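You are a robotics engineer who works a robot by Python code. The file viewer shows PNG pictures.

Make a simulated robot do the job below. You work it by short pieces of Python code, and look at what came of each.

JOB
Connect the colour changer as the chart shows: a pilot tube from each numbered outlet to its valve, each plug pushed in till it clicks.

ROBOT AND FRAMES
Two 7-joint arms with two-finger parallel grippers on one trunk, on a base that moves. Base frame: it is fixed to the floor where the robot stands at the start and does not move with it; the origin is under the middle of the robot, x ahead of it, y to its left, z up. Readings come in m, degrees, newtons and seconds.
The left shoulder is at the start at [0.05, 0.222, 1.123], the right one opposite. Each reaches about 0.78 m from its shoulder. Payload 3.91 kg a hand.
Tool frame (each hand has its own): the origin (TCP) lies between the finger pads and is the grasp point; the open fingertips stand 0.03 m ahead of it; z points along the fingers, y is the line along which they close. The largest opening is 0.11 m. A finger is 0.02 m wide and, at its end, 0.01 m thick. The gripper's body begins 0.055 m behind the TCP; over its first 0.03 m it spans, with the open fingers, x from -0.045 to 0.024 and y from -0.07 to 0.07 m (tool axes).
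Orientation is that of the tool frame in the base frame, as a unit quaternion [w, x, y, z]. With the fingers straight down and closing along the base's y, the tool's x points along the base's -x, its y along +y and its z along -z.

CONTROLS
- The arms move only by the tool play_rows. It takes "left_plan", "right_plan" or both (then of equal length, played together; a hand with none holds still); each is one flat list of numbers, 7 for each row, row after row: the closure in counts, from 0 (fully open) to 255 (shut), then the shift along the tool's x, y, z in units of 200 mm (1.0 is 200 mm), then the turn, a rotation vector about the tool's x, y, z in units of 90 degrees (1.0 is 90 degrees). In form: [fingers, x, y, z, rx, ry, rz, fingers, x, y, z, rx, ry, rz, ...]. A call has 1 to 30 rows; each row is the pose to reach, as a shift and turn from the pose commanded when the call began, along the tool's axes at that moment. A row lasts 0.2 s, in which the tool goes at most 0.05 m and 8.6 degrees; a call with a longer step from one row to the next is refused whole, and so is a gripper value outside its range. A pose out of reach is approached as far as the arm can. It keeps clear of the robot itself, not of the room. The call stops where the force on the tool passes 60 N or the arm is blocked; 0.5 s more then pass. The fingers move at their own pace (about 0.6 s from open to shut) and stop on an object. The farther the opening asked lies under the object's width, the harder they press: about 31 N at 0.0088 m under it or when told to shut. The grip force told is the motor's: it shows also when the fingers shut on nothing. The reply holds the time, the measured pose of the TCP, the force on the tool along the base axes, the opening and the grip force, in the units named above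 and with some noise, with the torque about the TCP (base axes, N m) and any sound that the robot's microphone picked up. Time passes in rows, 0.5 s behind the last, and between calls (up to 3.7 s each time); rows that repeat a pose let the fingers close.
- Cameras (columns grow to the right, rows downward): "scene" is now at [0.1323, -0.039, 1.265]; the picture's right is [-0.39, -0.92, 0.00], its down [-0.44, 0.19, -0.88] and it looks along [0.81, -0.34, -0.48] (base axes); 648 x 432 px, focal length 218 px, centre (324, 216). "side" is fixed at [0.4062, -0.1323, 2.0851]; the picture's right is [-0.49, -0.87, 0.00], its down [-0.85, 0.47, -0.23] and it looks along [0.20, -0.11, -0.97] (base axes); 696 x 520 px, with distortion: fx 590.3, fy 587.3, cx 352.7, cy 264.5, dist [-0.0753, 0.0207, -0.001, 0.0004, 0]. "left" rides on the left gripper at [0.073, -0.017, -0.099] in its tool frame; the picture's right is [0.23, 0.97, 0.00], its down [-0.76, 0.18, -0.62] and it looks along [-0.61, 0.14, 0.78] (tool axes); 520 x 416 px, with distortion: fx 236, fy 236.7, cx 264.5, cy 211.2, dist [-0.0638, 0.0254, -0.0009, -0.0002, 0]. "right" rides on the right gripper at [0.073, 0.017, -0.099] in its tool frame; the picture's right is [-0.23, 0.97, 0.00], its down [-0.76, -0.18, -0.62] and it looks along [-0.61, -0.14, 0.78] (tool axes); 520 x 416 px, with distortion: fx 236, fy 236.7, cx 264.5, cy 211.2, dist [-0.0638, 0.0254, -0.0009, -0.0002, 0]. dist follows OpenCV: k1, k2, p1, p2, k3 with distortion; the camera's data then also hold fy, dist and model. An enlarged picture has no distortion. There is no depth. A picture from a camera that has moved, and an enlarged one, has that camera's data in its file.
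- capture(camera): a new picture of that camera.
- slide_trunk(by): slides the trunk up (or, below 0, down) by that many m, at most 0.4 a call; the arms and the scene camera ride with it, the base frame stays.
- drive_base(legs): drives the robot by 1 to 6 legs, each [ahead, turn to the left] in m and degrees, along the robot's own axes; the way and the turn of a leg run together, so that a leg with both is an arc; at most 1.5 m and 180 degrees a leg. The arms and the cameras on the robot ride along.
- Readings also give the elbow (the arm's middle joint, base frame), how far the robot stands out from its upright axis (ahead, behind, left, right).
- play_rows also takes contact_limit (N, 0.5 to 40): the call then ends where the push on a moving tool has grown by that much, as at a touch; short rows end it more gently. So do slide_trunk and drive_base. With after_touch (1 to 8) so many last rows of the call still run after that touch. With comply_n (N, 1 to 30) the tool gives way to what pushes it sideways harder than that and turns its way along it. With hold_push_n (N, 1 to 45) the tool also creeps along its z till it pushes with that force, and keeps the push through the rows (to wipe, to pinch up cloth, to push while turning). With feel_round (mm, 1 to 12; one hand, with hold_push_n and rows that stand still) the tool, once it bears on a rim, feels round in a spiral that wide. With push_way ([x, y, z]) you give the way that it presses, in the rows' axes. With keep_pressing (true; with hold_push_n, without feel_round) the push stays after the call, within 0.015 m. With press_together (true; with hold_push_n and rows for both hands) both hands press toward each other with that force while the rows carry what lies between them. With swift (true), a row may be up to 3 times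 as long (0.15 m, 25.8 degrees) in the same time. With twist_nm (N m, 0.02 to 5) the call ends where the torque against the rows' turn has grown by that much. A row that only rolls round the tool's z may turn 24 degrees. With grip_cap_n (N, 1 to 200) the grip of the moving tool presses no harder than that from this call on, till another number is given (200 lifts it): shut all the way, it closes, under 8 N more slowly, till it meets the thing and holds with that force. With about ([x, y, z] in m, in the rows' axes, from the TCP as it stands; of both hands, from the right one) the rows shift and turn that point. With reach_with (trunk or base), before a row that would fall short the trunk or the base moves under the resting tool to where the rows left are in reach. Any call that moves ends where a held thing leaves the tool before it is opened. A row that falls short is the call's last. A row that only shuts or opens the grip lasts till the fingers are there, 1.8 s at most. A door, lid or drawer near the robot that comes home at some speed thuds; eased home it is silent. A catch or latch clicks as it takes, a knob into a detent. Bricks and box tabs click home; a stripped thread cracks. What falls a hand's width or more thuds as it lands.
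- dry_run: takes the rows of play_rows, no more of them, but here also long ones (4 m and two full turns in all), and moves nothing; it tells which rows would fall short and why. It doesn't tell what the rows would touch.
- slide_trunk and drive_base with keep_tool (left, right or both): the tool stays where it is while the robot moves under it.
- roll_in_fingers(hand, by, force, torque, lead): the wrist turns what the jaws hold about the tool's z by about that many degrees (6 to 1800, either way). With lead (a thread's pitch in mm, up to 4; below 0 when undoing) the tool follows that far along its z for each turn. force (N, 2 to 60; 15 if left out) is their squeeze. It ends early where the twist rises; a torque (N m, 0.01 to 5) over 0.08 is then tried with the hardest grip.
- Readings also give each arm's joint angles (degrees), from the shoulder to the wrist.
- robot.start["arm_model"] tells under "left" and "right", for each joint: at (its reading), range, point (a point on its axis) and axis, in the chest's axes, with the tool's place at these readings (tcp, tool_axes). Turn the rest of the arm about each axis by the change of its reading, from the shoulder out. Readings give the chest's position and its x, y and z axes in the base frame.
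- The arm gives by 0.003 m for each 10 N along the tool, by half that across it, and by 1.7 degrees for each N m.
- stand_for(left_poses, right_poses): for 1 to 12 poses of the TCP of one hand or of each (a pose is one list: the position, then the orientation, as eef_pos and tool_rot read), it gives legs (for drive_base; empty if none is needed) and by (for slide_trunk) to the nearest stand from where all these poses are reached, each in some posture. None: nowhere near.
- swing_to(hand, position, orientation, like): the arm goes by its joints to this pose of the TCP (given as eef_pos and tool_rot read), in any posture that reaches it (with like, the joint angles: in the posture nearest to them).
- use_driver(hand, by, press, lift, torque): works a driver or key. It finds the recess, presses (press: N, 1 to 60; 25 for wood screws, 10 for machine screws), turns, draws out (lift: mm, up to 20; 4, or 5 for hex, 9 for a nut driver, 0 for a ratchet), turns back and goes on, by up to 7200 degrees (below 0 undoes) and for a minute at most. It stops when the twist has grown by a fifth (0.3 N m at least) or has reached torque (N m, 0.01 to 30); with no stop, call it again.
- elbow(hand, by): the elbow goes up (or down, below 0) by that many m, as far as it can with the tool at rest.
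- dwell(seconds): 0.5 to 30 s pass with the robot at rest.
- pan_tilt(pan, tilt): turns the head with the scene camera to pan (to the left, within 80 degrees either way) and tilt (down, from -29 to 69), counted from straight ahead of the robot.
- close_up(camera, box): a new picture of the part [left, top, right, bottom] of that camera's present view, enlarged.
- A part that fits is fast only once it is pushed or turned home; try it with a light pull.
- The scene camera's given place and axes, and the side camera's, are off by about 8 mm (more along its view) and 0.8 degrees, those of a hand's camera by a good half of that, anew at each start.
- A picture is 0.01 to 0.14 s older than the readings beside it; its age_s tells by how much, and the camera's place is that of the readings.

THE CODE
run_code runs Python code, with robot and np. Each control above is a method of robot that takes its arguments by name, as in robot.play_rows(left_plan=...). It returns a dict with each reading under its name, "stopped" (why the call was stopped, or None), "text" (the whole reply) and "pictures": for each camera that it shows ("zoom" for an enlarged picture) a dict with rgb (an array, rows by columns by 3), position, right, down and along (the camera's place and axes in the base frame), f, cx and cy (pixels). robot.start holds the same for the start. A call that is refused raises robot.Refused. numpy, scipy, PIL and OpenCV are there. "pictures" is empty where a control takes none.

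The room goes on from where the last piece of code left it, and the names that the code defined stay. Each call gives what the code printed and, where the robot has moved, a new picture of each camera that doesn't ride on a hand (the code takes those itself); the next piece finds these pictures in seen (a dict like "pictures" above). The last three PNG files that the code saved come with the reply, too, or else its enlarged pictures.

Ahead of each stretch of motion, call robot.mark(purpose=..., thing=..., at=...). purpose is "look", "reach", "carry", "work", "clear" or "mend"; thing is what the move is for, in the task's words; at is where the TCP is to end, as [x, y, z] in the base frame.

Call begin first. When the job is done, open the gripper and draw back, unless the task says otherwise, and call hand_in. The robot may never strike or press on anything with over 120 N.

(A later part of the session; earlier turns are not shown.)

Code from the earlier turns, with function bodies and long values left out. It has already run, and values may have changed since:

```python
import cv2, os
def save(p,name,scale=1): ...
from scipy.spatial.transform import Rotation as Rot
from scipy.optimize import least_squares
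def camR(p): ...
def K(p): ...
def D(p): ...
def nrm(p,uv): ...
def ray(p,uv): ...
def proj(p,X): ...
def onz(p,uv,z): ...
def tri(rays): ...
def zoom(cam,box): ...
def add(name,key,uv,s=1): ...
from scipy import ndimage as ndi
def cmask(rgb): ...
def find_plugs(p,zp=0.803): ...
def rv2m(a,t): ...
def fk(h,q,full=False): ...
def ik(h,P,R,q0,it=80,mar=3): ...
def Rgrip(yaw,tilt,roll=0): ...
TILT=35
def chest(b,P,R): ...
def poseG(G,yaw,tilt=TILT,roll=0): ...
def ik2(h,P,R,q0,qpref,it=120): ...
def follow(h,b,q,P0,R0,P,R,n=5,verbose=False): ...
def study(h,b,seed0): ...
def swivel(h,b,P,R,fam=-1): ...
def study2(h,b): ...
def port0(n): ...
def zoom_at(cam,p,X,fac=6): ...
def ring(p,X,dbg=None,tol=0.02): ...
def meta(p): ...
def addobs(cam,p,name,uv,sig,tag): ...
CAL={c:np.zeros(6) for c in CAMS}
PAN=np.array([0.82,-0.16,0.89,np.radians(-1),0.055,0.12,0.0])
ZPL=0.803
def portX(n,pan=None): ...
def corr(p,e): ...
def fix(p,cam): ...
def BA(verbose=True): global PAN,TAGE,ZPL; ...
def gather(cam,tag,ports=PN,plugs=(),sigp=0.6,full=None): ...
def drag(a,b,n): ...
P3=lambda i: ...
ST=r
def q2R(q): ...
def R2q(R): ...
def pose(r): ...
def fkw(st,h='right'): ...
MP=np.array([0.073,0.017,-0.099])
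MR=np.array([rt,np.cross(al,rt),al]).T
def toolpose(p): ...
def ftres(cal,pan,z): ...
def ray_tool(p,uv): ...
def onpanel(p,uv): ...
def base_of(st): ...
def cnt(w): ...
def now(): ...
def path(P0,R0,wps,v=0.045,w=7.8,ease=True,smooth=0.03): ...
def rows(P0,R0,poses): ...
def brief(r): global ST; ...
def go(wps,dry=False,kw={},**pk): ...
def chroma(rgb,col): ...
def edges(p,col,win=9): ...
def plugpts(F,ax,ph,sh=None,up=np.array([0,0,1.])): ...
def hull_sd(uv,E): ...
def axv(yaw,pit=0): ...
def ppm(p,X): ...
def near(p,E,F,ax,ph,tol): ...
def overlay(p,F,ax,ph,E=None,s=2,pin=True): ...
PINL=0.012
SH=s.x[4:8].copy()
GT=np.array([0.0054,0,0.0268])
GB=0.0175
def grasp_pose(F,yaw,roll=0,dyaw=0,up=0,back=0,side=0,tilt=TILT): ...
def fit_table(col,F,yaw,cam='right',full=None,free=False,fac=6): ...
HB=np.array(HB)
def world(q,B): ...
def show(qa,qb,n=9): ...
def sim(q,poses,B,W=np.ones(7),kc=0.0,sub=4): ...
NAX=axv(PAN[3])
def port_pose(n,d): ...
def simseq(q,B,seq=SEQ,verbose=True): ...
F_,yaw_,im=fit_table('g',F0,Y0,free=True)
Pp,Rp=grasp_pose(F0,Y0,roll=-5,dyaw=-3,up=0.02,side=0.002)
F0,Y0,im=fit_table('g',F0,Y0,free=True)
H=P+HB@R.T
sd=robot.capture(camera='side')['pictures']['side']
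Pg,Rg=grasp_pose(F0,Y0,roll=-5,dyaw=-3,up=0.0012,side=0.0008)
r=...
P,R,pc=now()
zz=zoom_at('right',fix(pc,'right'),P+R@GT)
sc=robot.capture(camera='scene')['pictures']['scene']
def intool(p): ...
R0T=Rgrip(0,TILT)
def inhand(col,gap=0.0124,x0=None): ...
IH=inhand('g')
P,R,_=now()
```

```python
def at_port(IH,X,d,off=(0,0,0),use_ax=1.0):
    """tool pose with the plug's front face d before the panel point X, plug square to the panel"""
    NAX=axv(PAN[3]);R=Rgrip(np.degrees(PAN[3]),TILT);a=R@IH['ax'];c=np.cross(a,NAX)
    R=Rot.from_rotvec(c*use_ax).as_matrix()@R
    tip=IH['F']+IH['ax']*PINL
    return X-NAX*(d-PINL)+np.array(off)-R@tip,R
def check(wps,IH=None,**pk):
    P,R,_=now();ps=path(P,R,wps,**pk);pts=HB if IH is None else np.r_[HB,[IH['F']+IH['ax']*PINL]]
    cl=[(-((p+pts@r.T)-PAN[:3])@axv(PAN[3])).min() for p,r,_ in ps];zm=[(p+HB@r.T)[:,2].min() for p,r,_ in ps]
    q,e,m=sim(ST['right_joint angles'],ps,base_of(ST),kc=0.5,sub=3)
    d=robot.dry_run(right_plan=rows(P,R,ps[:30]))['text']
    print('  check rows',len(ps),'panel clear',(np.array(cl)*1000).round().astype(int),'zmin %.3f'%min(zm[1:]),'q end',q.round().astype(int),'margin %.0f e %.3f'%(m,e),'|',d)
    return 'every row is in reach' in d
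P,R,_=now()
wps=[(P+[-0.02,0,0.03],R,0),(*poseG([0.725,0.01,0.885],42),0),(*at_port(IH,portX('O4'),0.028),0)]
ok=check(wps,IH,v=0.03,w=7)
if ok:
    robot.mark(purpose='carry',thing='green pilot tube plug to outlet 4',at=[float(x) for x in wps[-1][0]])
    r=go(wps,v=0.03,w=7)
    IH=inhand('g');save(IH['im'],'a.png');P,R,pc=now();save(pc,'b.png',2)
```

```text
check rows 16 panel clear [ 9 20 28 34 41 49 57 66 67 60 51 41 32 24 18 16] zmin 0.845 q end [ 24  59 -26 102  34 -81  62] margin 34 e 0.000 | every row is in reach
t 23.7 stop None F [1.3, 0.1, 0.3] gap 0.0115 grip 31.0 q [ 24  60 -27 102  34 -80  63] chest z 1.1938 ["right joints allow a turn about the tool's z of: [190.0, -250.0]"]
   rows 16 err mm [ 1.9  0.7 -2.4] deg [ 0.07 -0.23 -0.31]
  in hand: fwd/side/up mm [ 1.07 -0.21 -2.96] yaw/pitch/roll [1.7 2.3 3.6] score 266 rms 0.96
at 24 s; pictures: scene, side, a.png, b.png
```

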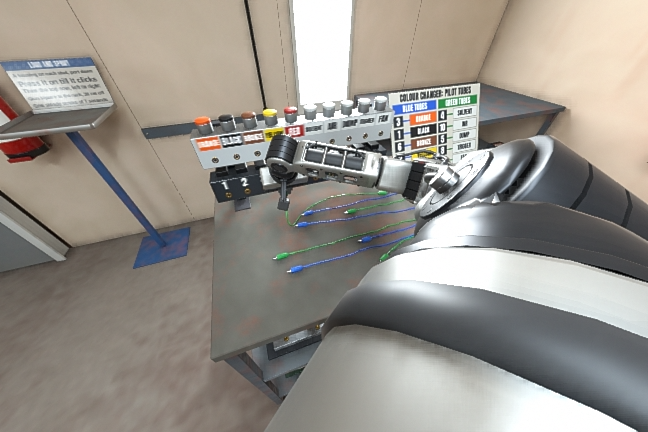

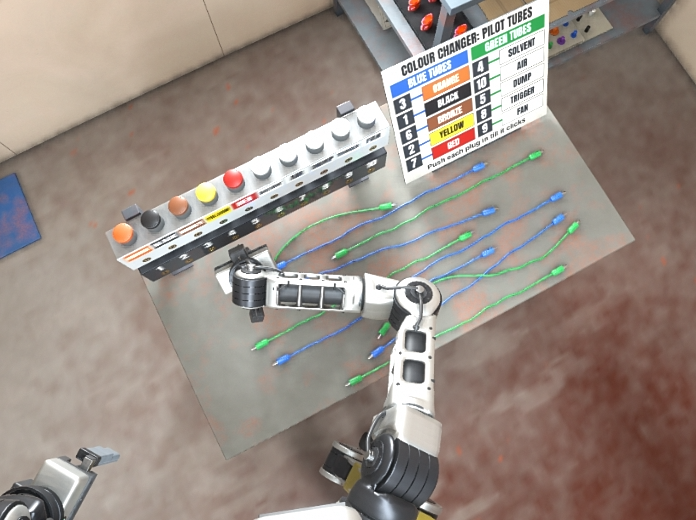

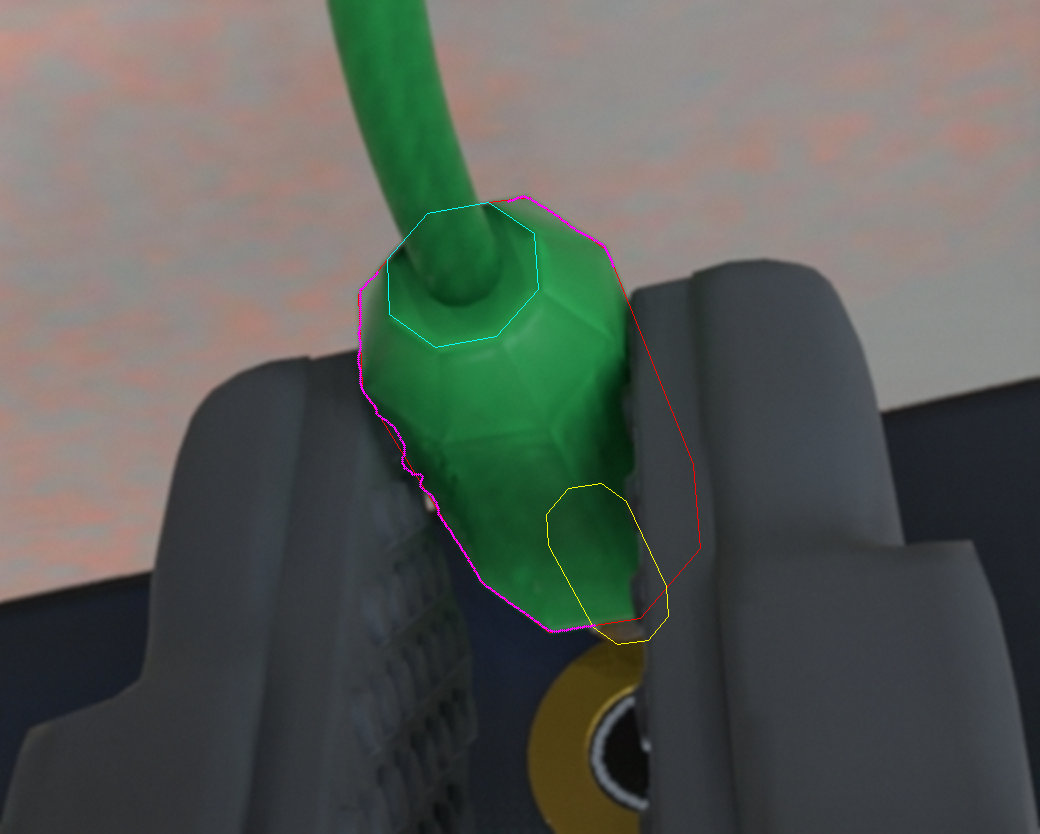

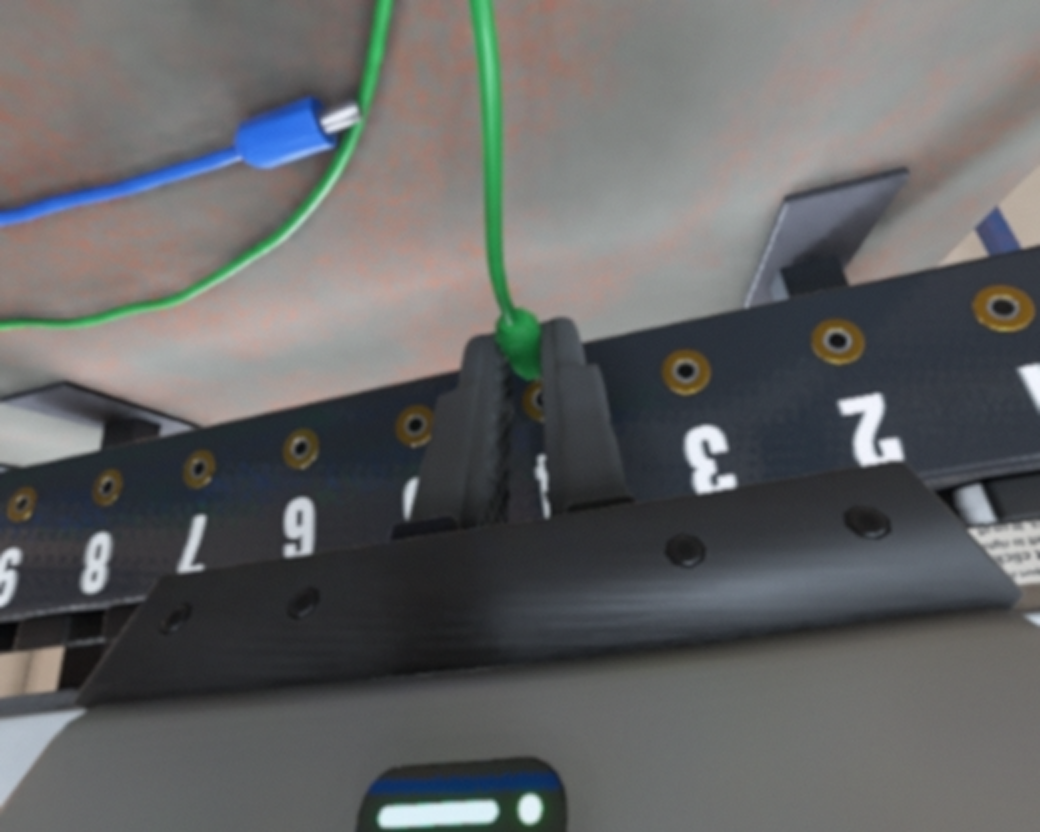

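```python
RR_=0.0081
def brass_edges(p):
    im=cv2.GaussianBlur(p['rgb'].astype(np.float32),(0,0),0.7);R,G,Bc=im[...,0],im[...,1],im[...,2]
    s=np.minimum(R,G*1.3)-Bc;m=(s/(im.max(-1)+10)>0.3)&(R>G*0.98)&(R<G*1.65)&(s>25)
    near_=cv2.dilate(m.astype(np.uint8),np.ones((7,7),np.uint8))>0
    mx=ndi.maximum_filter(s,9);mn=np.clip(ndi.minimum_filter(s,9),-25,10)
    q=np.where(near_,(s-mn)/np.maximum(mx-mn,20),0).astype(np.float32)
    q=cv2.resize(q,None,fx=3,fy=3,interpolation=cv2.INTER_LINEAR)
    cs,_=cv2.findContours((q>0.5).astype(np.uint8),cv2.RETR_EXTERNAL,cv2.CHAIN_APPROX_NONE);cs=[c[::3,0] for c in cs if len(c)>90]
    if not cs: return np.zeros((0,2))
    E=(np.concatenate(cs)+0.5)/3-0.5;H,W=s.shape
    return E[(E[:,0]>2)&(E[:,1]>2)&(E[:,0]<W-3)&(E[:,1]<H-3)]
def rays_w(p,E):
    n=nrm(p,E);return np.c_[n,np.ones(len(n))]@camR(p).T
def locate(n,span=3,fitr=False,verbose=True):
    """port n as the hand camera sees it now (frame of the present tool pose)"""
    P,R,pc=now();pf=fix(pc,'right');NAX=axv(PAN[3]);LAT=np.array([-NAX[1],NAX[0],0]);i=int(n[1:]);dat=[]
    for j in range(max(1,i-span),min(10,i+span)+1):
        m=n[0]+str(j);p=zoom_at('right',pf,portX(m))
        if p is None: continue
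        p=fix(p,'right');E=brass_edges(p)
        if len(E): dat.append((m,p,E,rays_w(p,E)))
    o=pf['position']
    def rad(d,m,D_):
        X=portX(m)+d[:3];Q=o+D_*(((X-o)@NAX)/(D_@NAX))[:,None]-X;return np.hypot(Q@LAT,Q[:,2])
    best=None
    for sy in(0,-.002,.002):
      for sz in(0,-.002,.002):
        x=np.r_[0,sy,sz,RR_]
        for tol in(0.002,0.001,0.0005,0.0003):
            sel=[np.abs(rad(x,m,D_)-x[3])<tol for m,_,_,D_ in dat]
            f=lambda x:np.concatenate([(rad(x,m,D_[s])-x[3])/0.00012*(1 if abs(int(m[1:])-i)<2 else 0.6) for (m,_,_,D_),s in zip(dat,sel)]+[x[:3]/0.002*4,[(x[3]-RR_)/(0.001 if fitr else 0.00002)*4]])
            x=least_squares(f,x,loss='soft_l1',f_scale=2,x_scale=1e-3).x
        sc=sum(np.exp(-((rad(x,m,D_)-x[3])/0.00015)**2/2).sum() for m,_,_,D_ in dat)
        if best is None or sc>best[0]: best=(sc,x,sel)
      if best[0]>600: break
    sc,x,sel=best
    if verbose: print('  port',n,'offset mm',(x[:3]*1000).round(2),'r %.2f'%(x[3]*1000),'pts',[(m,int(s.sum()),round(float(np.std(rad(x,m,D_[s])))*1000,2) if s.any() else 0) for (m,_,_,D_),s in zip(dat,sel)])
    return portX(n)+x[:3]
def aim_view(n,X,IH):
    P,R,pc=now();p=fix(zoom_at('right',fix(pc,'right'),(X+P+R@IH['F'])/2),'right');im=cv2.resize(p['rgb'],None,fx=2,fy=2,interpolation=cv2.INTER_CUBIC);T=lambda u:np.round((u+0.5)*2-0.5).astype(np.int32)
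    NAX=axv(PAN[3]);LAT=np.array([-NAX[1],NAX[0],0]);t=np.linspace(0,6.283,60)
    for r_ in(RR_,0.003): cv2.polylines(im,[T(proj(p,X+r_*(np.outer(np.cos(t),LAT)+np.outer(np.sin(t),[0,0,1]))))],True,(0,255,255),1)
    F,ax=P+R@IH['F'],R@IH['ax'];cv2.polylines(im,[cv2.convexHull(T(proj(p,plugpts(F,ax,IH['x'][5]))))],True,(255,0,0),1)
    tip=F+ax*PINL;d=tip-X;print('  tip to port: along %.2f lat %.2f up %.2f mm; axis yaw %.1f pitch %.1f'%(d@NAX*1e3,d@LAT*1e3,d[2]*1e3,np.degrees(np.arcsin(ax@LAT)),np.degrees(np.arcsin(ax[2]))))
    return im
X=locate('O4',fitr=True);X=locate('O4',span=1);X=locate('O4',span=0);X=locate('O4');save(aim_view('O4',X,IH),'a.png')
sd=robot.capture(camera='left')['pictures']['left'];P,R,_=now();save(zoom_at('left',fix(sd,'left'),X),'b.png',2)
```

```text
port O4 offset mm [ 2.3  -1.62  0.81] r 8.47 pts [('O1', 77, 0.17), ('O2', 162, 0.15), ('O3', 360, 0.1), ('O4', 156, 0.15), ('O5', 134, 0.22), ('O6', 92, 0.2), ('O7', 54, 0.19)]
  port O4 offset mm [ 2.29 -1.59  0.73] r 8.43 pts [('O3', 318, 0.14), ('O4', 154, 0.1), ('O5', 170, 0.21)]
  port O4 offset mm [-165.2    19.87   61.9 ] r 8.10 pts [('O4', 308, 0.01)]
  port O4 offset mm [ 2.29 -1.62  0.81] r 8.45 pts [('O1', 77, 0.17), ('O2', 162, 0.16), ('O3', 352, 0.11), ('O4', 156, 0.14), ('O5', 136, 0.21), ('O6', 92, 0.19), ('O7', 53, 0.17)]
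  tip to port: along -15.94 lat 2.10 up -3.19 mm; axis yaw -0.3 pitch 0.3
at 24 s; pictures: a.png, b.png
```

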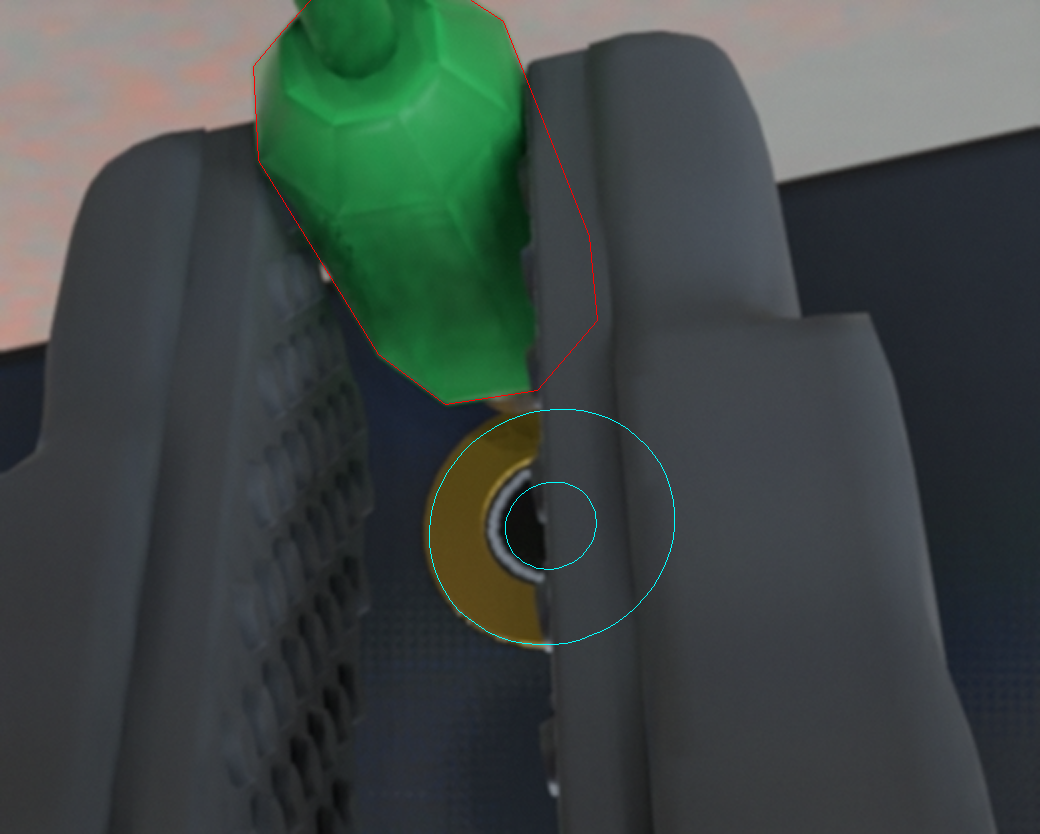

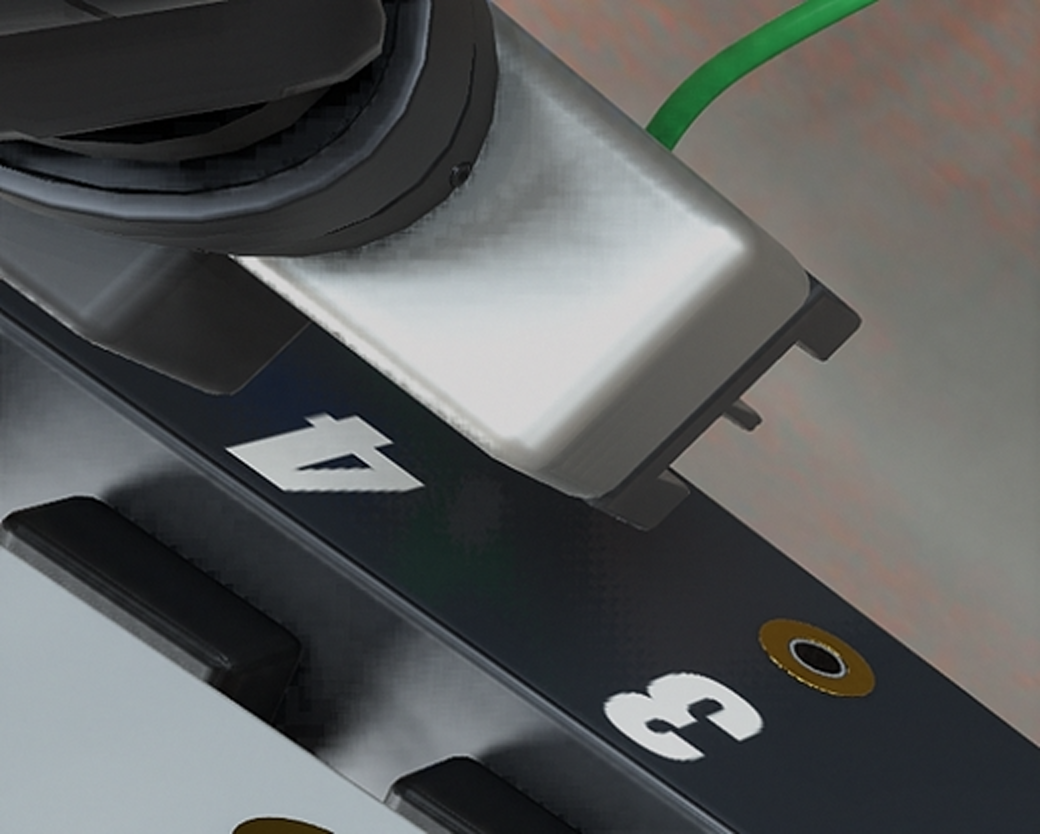

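```python
RR_=0.00845
def rob(r,c): return r/np.sqrt(np.sqrt(1+(r/c)**2))
def locate(n,span=3,verbose=True):
    P,R,pc=now();pf=fix(pc,'right');NAX=axv(PAN[3]);LAT=np.array([-NAX[1],NAX[0],0]);i=int(n[1:]);dat=[]
    for j in range(max(1,i-span),min(10,i+span)+1):
        m=n[0]+str(j);p=zoom_at('right',pf,portX(m))
        if p is None: continue
        p=fix(p,'right');E=brass_edges(p)
        if len(E): dat.append((m,p,E,rays_w(p,E)))
    o=pf['position']
    def rad(d,m,D_):
        X=portX(m)+d[:3];Q=o+D_*(((X-o)@NAX)/(D_@NAX))[:,None]-X;return np.hypot(Q@LAT,Q[:,2])-RR_
    cand=[]
    for sx in(0,.0025):
     for sy in np.arange(-4,4.1,.5)*1e-3:
      for sz in np.arange(-4,4.1,.5)*1e-3:
        x=np.r_[sx,sy,sz];cand.append((sum(np.exp(-(rad(x,m,D_[::3])/0.0004)**2/2).sum() for m,_,_,D_ in dat),x))
    x=max(cand,key=lambda c:c[0])[1]
    for tol in(0.001,0.0007,0.0005,0.0004,0.0004):
        sel=[np.abs(rad(x,m,D_))<tol for m,_,_,D_ in dat]
        f=lambda x:np.concatenate([rob(rad(x,m,D_[s])/0.00012,2)*(1 if abs(int(m[1:])-i)<2 else 0.6) for (m,_,_,D_),s in zip(dat,sel)]+[x/0.002*4])
        x=least_squares(f,x,x_scale=1e-3).x
    if verbose: print('  port',n,'offset mm',(x*1000).round(2),'pts',[(m,int(s.sum()),round(float(np.std(rad(x,m,D_[s])))*1000,2) if s.any() else 0) for (m,_,_,D_),s in zip(dat,sel)])
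    return portX(n)+x
X=locate('O4')
r=go([(*at_port(IH,X,0.016),0)],v=0.008)
IH=inhand('g');X=locate('O4');save(aim_view('O4',X,IH),'a.png')
```

```text
port O4 offset mm [ 2.33 -1.62  0.88] pts [('O1', 118, 0.23), ('O2', 355, 0.23), ('O3', 380, 0.06), ('O4', 160, 0.19), ('O5', 139, 0.26), ('O6', 99, 0.23), ('O7', 60, 0.23)]
t 24.7 stop None F [-0.1, -0.1, -0.3] gap 0.0115 grip 30.6 q [ 26  59 -27 100  36 -80  60] chest z 1.1938 ["right joints allow a turn about the tool's z of: [190.0, -250.0]"]
   rows 4 err mm [-2.2  0.5 -0.1] deg [0.37 0.21 0.26]
  in hand: fwd/side/up mm [ 1.18 -0.2  -3.01] yaw/pitch/roll [1.6 2.4 3.6] score 262 rms 0.99
  port O4 offset mm [ 1.16 -0.7   0.06] pts [('O1', 298, 0.21), ('O2', 425, 0.13), ('O3', 397, 0.07), ('O4', 115, 0.08), ('O5', 345, 0.1), ('O6', 316, 0.14), ('O7', 292, 0.21)]
  tip to port: along -5.06 lat -0.14 up 0.61 mm; axis yaw 0.2 pitch -0.1
at 25 s; pictures: scene, side, a.png
```

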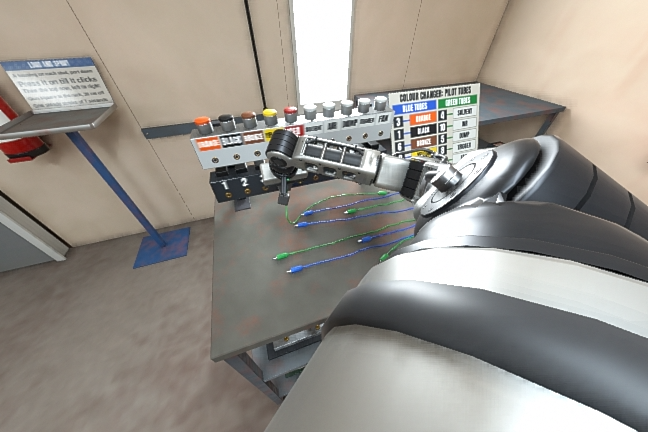

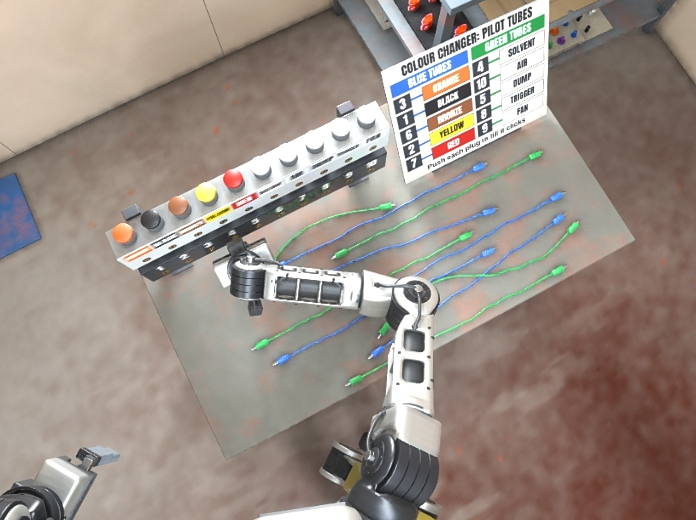

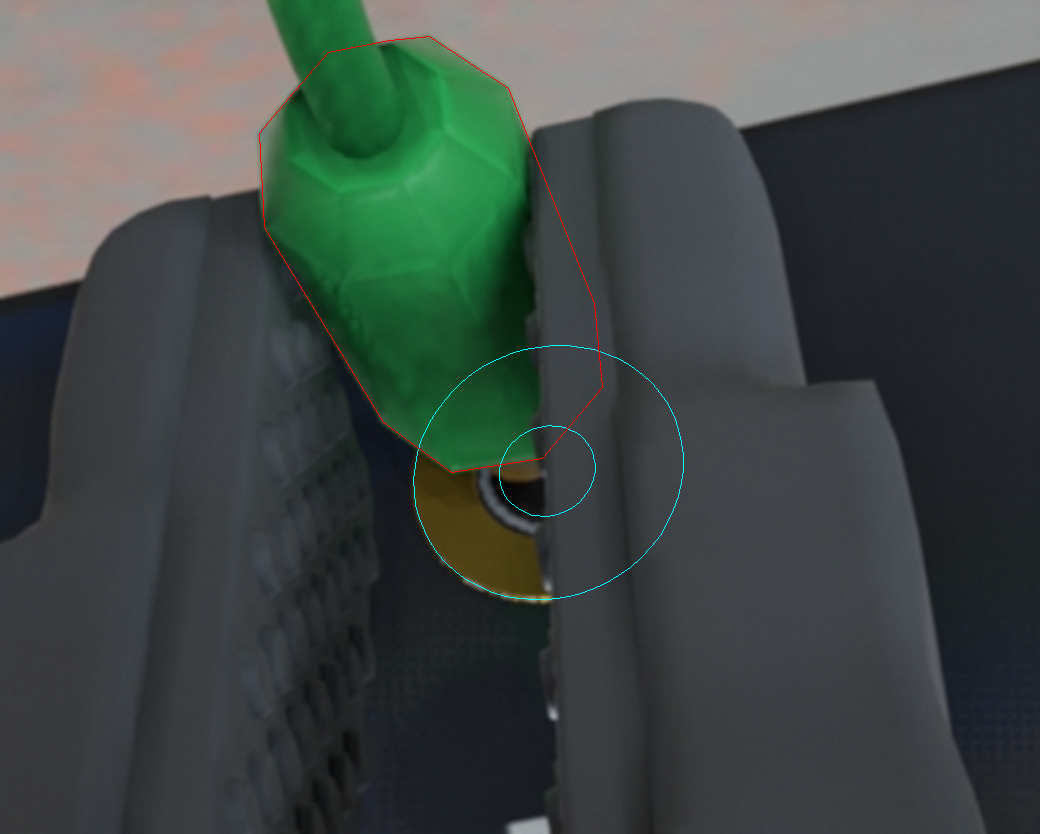

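```python
NAX=axv(PAN[3]);P,R,_=now()
Pt,Rt=at_port(IH,X,0.0)
robot.mark(purpose='work',thing='green pilot tube plug into outlet 4',at=[float(x) for x in Pt])
ds=[0.0145,0.012,0.0095,0.007,0.0045,0.002,0.0,-0.0015,-0.003]
ps=[(at_port(IH,X,d)[0],Rt,0) for d in ds]
r=brief(robot.play_rows(right_plan=rows(P,R,ps),contact_limit=20));print(r['right_ft_torque'])
IH2=inhand('g');X2=locate('O4');save(aim_view('O4',X2,IH2),'a.png')
```

```text
t 27.1 stop None F [-8.7, -1.7, 0.1] gap 0.0115 grip 31.1 q [ 29  57 -28  95  35 -80  57] chest z 1.1943 ["right joints allow a turn about the tool's z of: [250.0, -240.0]"]
[-0.02, 0.21, -0.03]
  in hand: fwd/side/up mm [ 0.81 -0.21 -2.89] yaw/pitch/roll [0.9 3.  2.8] score 259 rms 0.96
  port O4 offset mm [ 1.27 -2.64  0.56] pts [('O2', 474, 0.16), ('O3', 431, 0.12), ('O4', 128, 0.16), ('O5', 368, 0.08), ('O6', 334, 0.15), ('O7', 297, 0.21)]
  tip to port: along 10.09 lat 0.16 up 0.56 mm; axis yaw -0.6 pitch 0.3
at 27 s; pictures: scene, side, a.png
```

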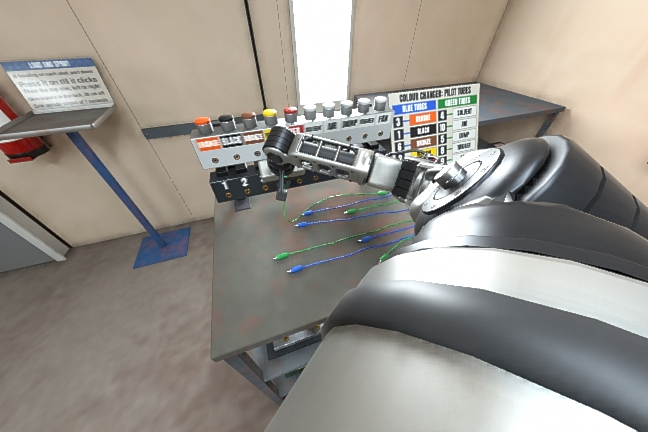

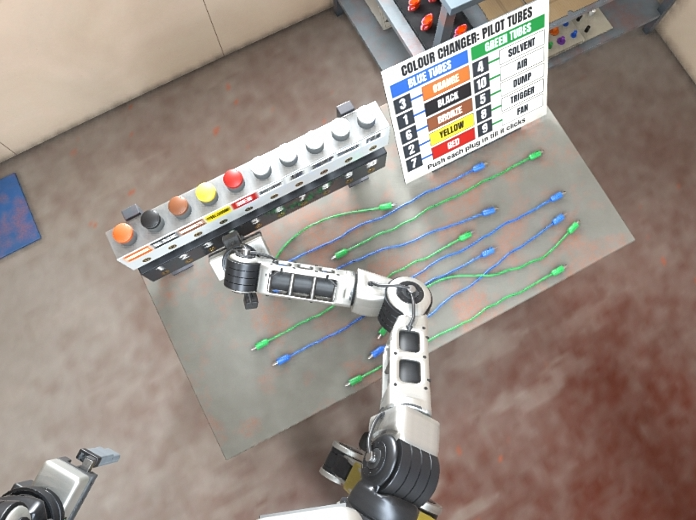

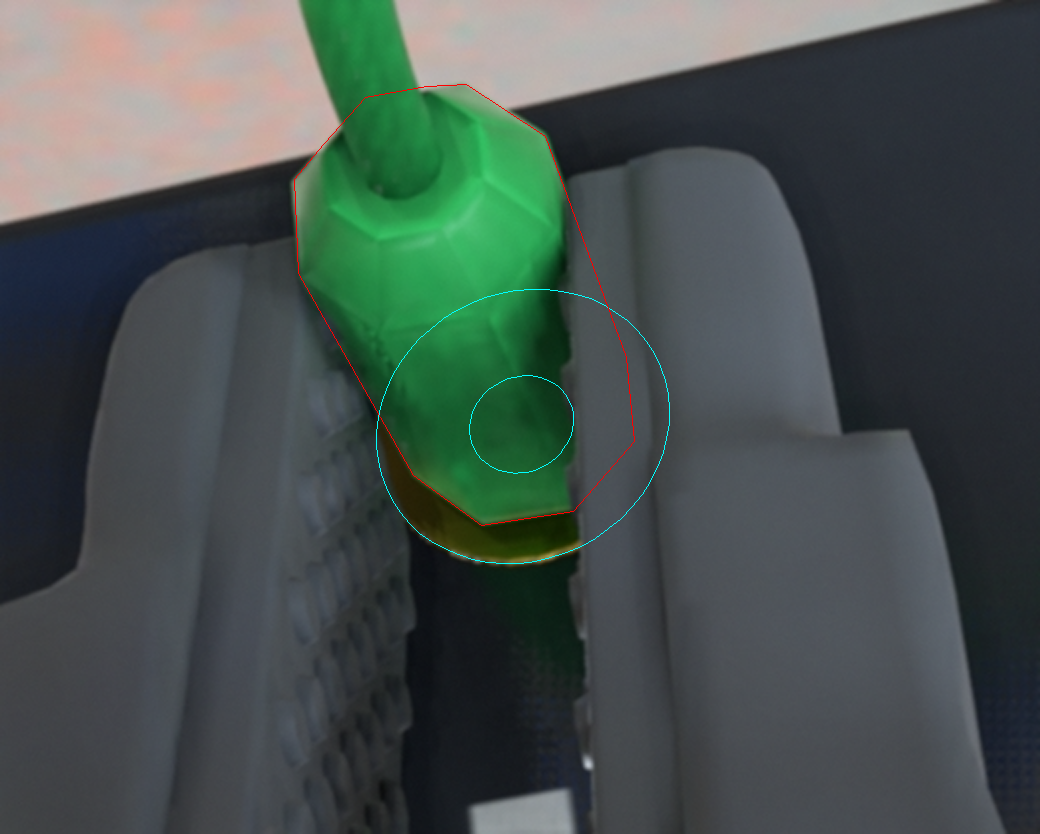

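```python
print([k for k in r if k not in robot.start])
def shove(ds,gap=0,**kw):
    P,R,_=now();NAX=axv(PAN[3]);return brief(robot.play_rows(right_plan=rows(P,R,[(P+NAX*d,R,gap) for d in ds]),**kw))
r=shove([0.001,0.002,0.003,0.004],contact_limit=16);print(r['text'])
IH2=inhand('g');X2=locate('O4');save(aim_view('O4',X2,IH2),'a.png')
```

```text
["right joints allow a turn about the tool's z of"]
t 28.2 stop None F [-16.3, 0.0, 0.9] gap 0.0115 grip 31.2 q [ 30  57 -28  94  36 -80  56] chest z 1.1937 ["right joints allow a turn about the tool's z of: [250.0, -240.0]", 'heard: snap']
t: 28.2
left_eef_pos: [0.4587, 0.2292, 1.327]
left_tool_rot: [0.001, -0.296, 0.955, 0.0]
left_wrist_force: [-0.3, 1.1, -0.2]
left_ft_torque: [-0.02, -0.04, 0.03]
left_finger_gap: 0.1102
left_grasp_force: 0.1
left_joint angles: [129.1, 1.1, -83.9, 56.8, -58.2, 115.1, -114.8]
left_elbow: [0.231, 0.3443, 1.3831]
right_eef_pos: [0.7942, -0.0743, 0.9226]
right_tool_rot: [0.275, 0.02, 0.961, -0.012]
right_wrist_force: [-16.3, 0.0, 0.9]
right_ft_torque: [0.0, 0.42, -0.02]
right_finger_gap: 0.0115
right_grasp_force: 31.2
right_joint angles: [29.7, 57.0, -27.9, 93.9, 35.5, -79.7, 55.8]
right_elbow: [0.508, -0.2864, 1.0553]
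right joints allow a turn about the tool's z of: [250.0, -240.0]
trunk travel left (down, up): [-0.435, 0.048]
robot x, y, heading: [0.121, 0.0124, 34.4]
stands out: [0.534, 0.293, 0.293, 0.536]
chest position: [0.1182, 0.0148, 1.1937]
chest axes: [[0.8253, 0.5647, 0.0014], [-0.5647, 0.8253, -0.0009], [-0.0017, -0.0001, 1.0]]
head pan, tilt: [-55.0, 44.0]
heard: snap
  in hand: fwd/side/up mm [ 0.17 -0.12 -2.57] yaw/pitch/roll [1.  2.8 2.4] score 251 rms 1.29
  port O4 offset mm [ 1.53 -2.02 -0.71] pts [('O2', 499, 0.11), ('O3', 438, 0.08), ('O4', 140, 0.24), ('O5', 371, 0.05), ('O6', 336, 0.06), ('O7', 310, 0.07)]
  tip to port: along 11.16 lat 0.33 up 0.69 mm; axis yaw -0.5 pitch -0.2
at 28 s; pictures: scene, side, a.png
```

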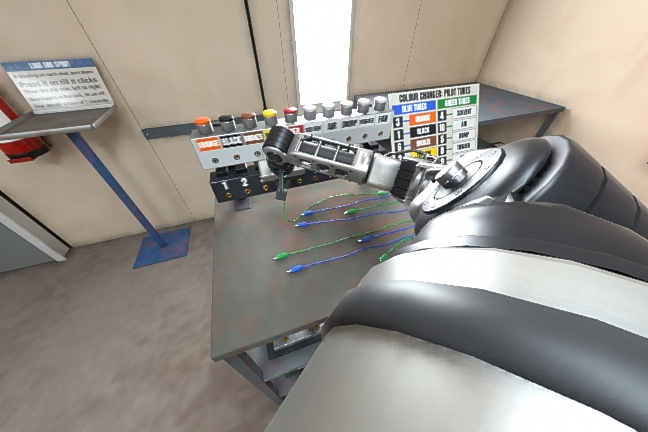

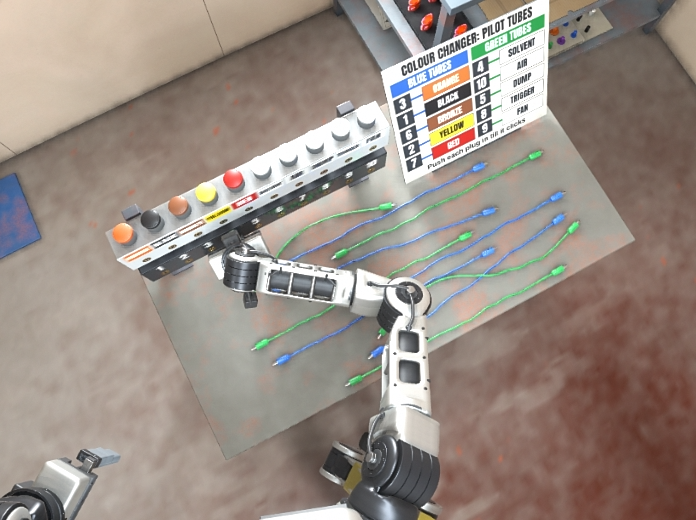

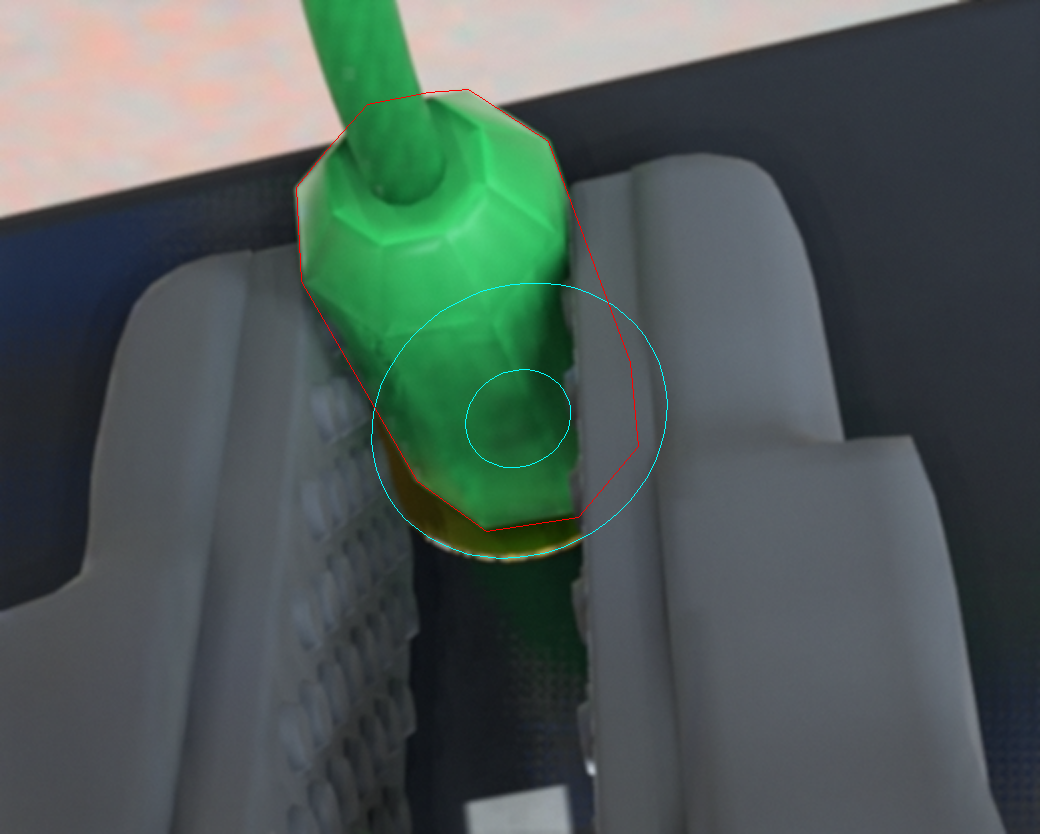

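```python
r=shove([-0.003,-0.0055,-0.007,-0.007,-0.007])
IH2=inhand('g');X2=locate('O4');save(aim_view('O4',X2,IH2),'a.png')
```

```text
t 29.3 stop None F [-2.0, 2.0, -2.7] gap 0.0114 grip 30.6 q [ 29  58 -27  95  35 -79  57] chest z 1.1932 ['right_mean force: [-1.11, 2.53, -1.91]', "right joints allow a turn about the tool's z of: [250.0, -240.0]"]
  in hand: fwd/side/up mm [ 0.22 -0.1  -2.61] yaw/pitch/roll [0.9 2.9 2.5] score 254 rms 1.09
  port O4 offset mm [ 2.11 -2.12  0.05] pts [('O2', 542, 0.13), ('O3', 436, 0.08), ('O4', 114, 0.19), ('O5', 373, 0.06), ('O6', 339, 0.06), ('O7', 312, 0.07)]
  tip to port: along 11.25 lat 0.34 up 0.69 mm; axis yaw -0.3 pitch 0.5
at 29 s; pictures: scene, side, a.png
```

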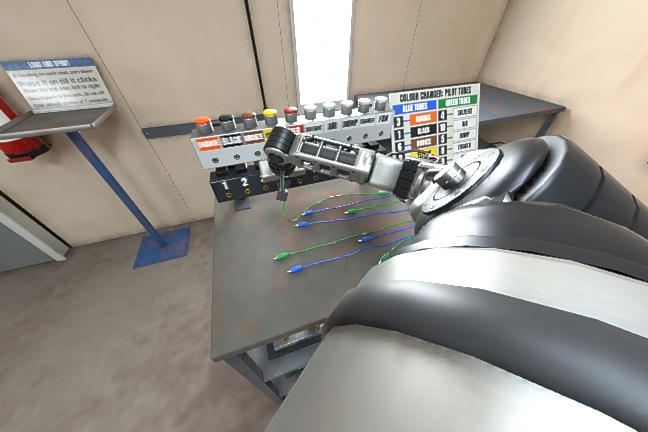

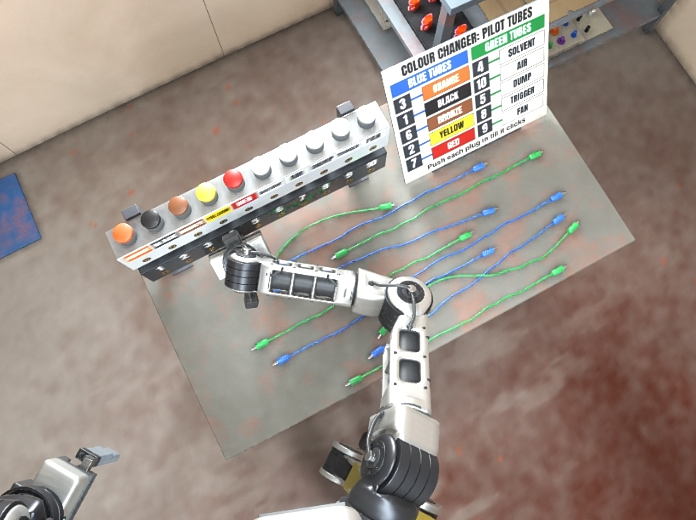

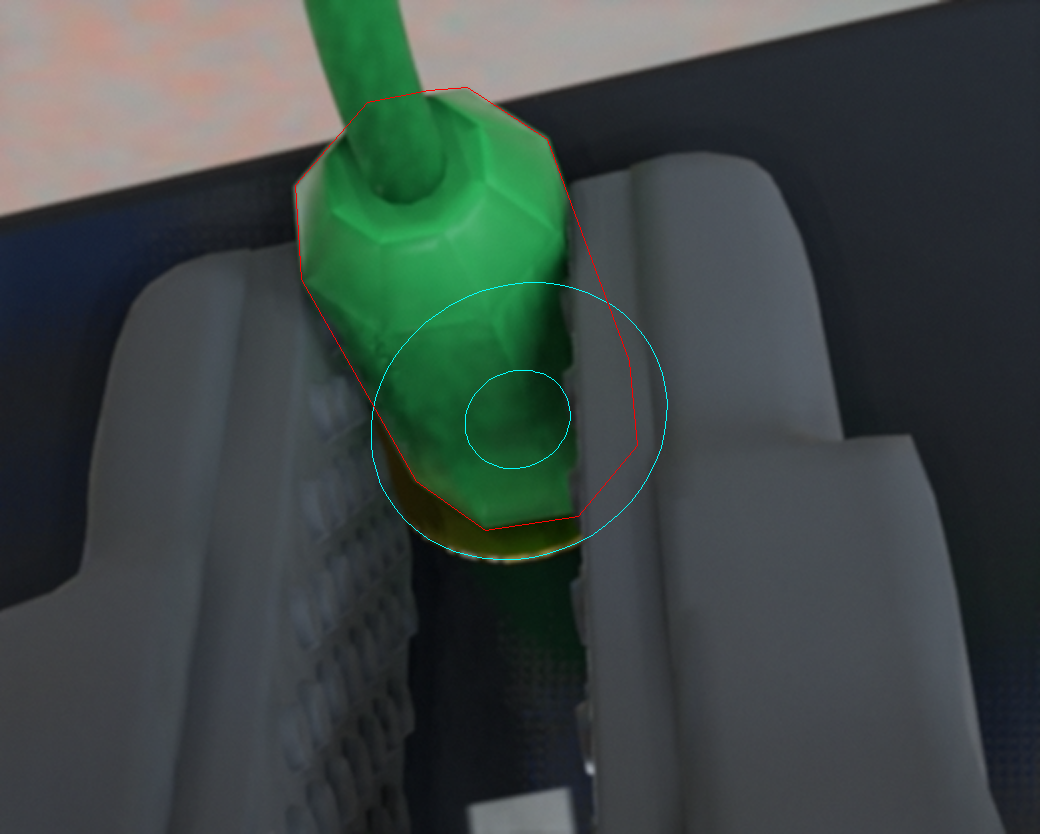

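```python
r=shove([-0.0025,-0.0025,-0.0025])
IH2=inhand('g');X2=locate('O4');im=aim_view('O4',X2,IH2)
P,R,pc=now();sd=robot.capture(camera='side')['pictures']['side'];sc=robot.capture(camera='scene')['pictures']['scene'];lf=robot.capture(camera='left')['pictures']['left']
save(zoom_at('side',fix(sd,'side'),np.array([0.72,-0.25,ZPL]),fac=3),'a.png',1.5)
save(zoom_at('scene',fix(sc,'scene'),np.array([0.72,-0.15,ZPL]),fac=4),'b.png',1.5)
save(pc,'c.png',2)
```

```text
t 30.0 stop None F [4.7, 1.8, -3.4] gap 0.0114 grip 31.4 q [ 28  58 -27  96  35 -79  57] chest z 1.1932 ['right_mean force: [4.18, 1.95, -3.03]', "right joints allow a turn about the tool's z of: [260.0, -240.0]"]
  in hand: fwd/side/up mm [ 0.51 -0.17 -2.81] yaw/pitch/roll [0.9 3.1 2.1] score 255 rms 0.99
  port O4 offset mm [ 1.59 -1.77  0.32] pts [('O2', 499, 0.14), ('O3', 437, 0.07), ('O4', 121, 0.18), ('O5', 374, 0.06), ('O6', 339, 0.05), ('O7', 314, 0.12)]
  tip to port: along 11.56 lat 0.24 up 0.60 mm; axis yaw -0.5 pitch 1.1
at 30 s; pictures: scene, side, a.png, b.png, c.png
```

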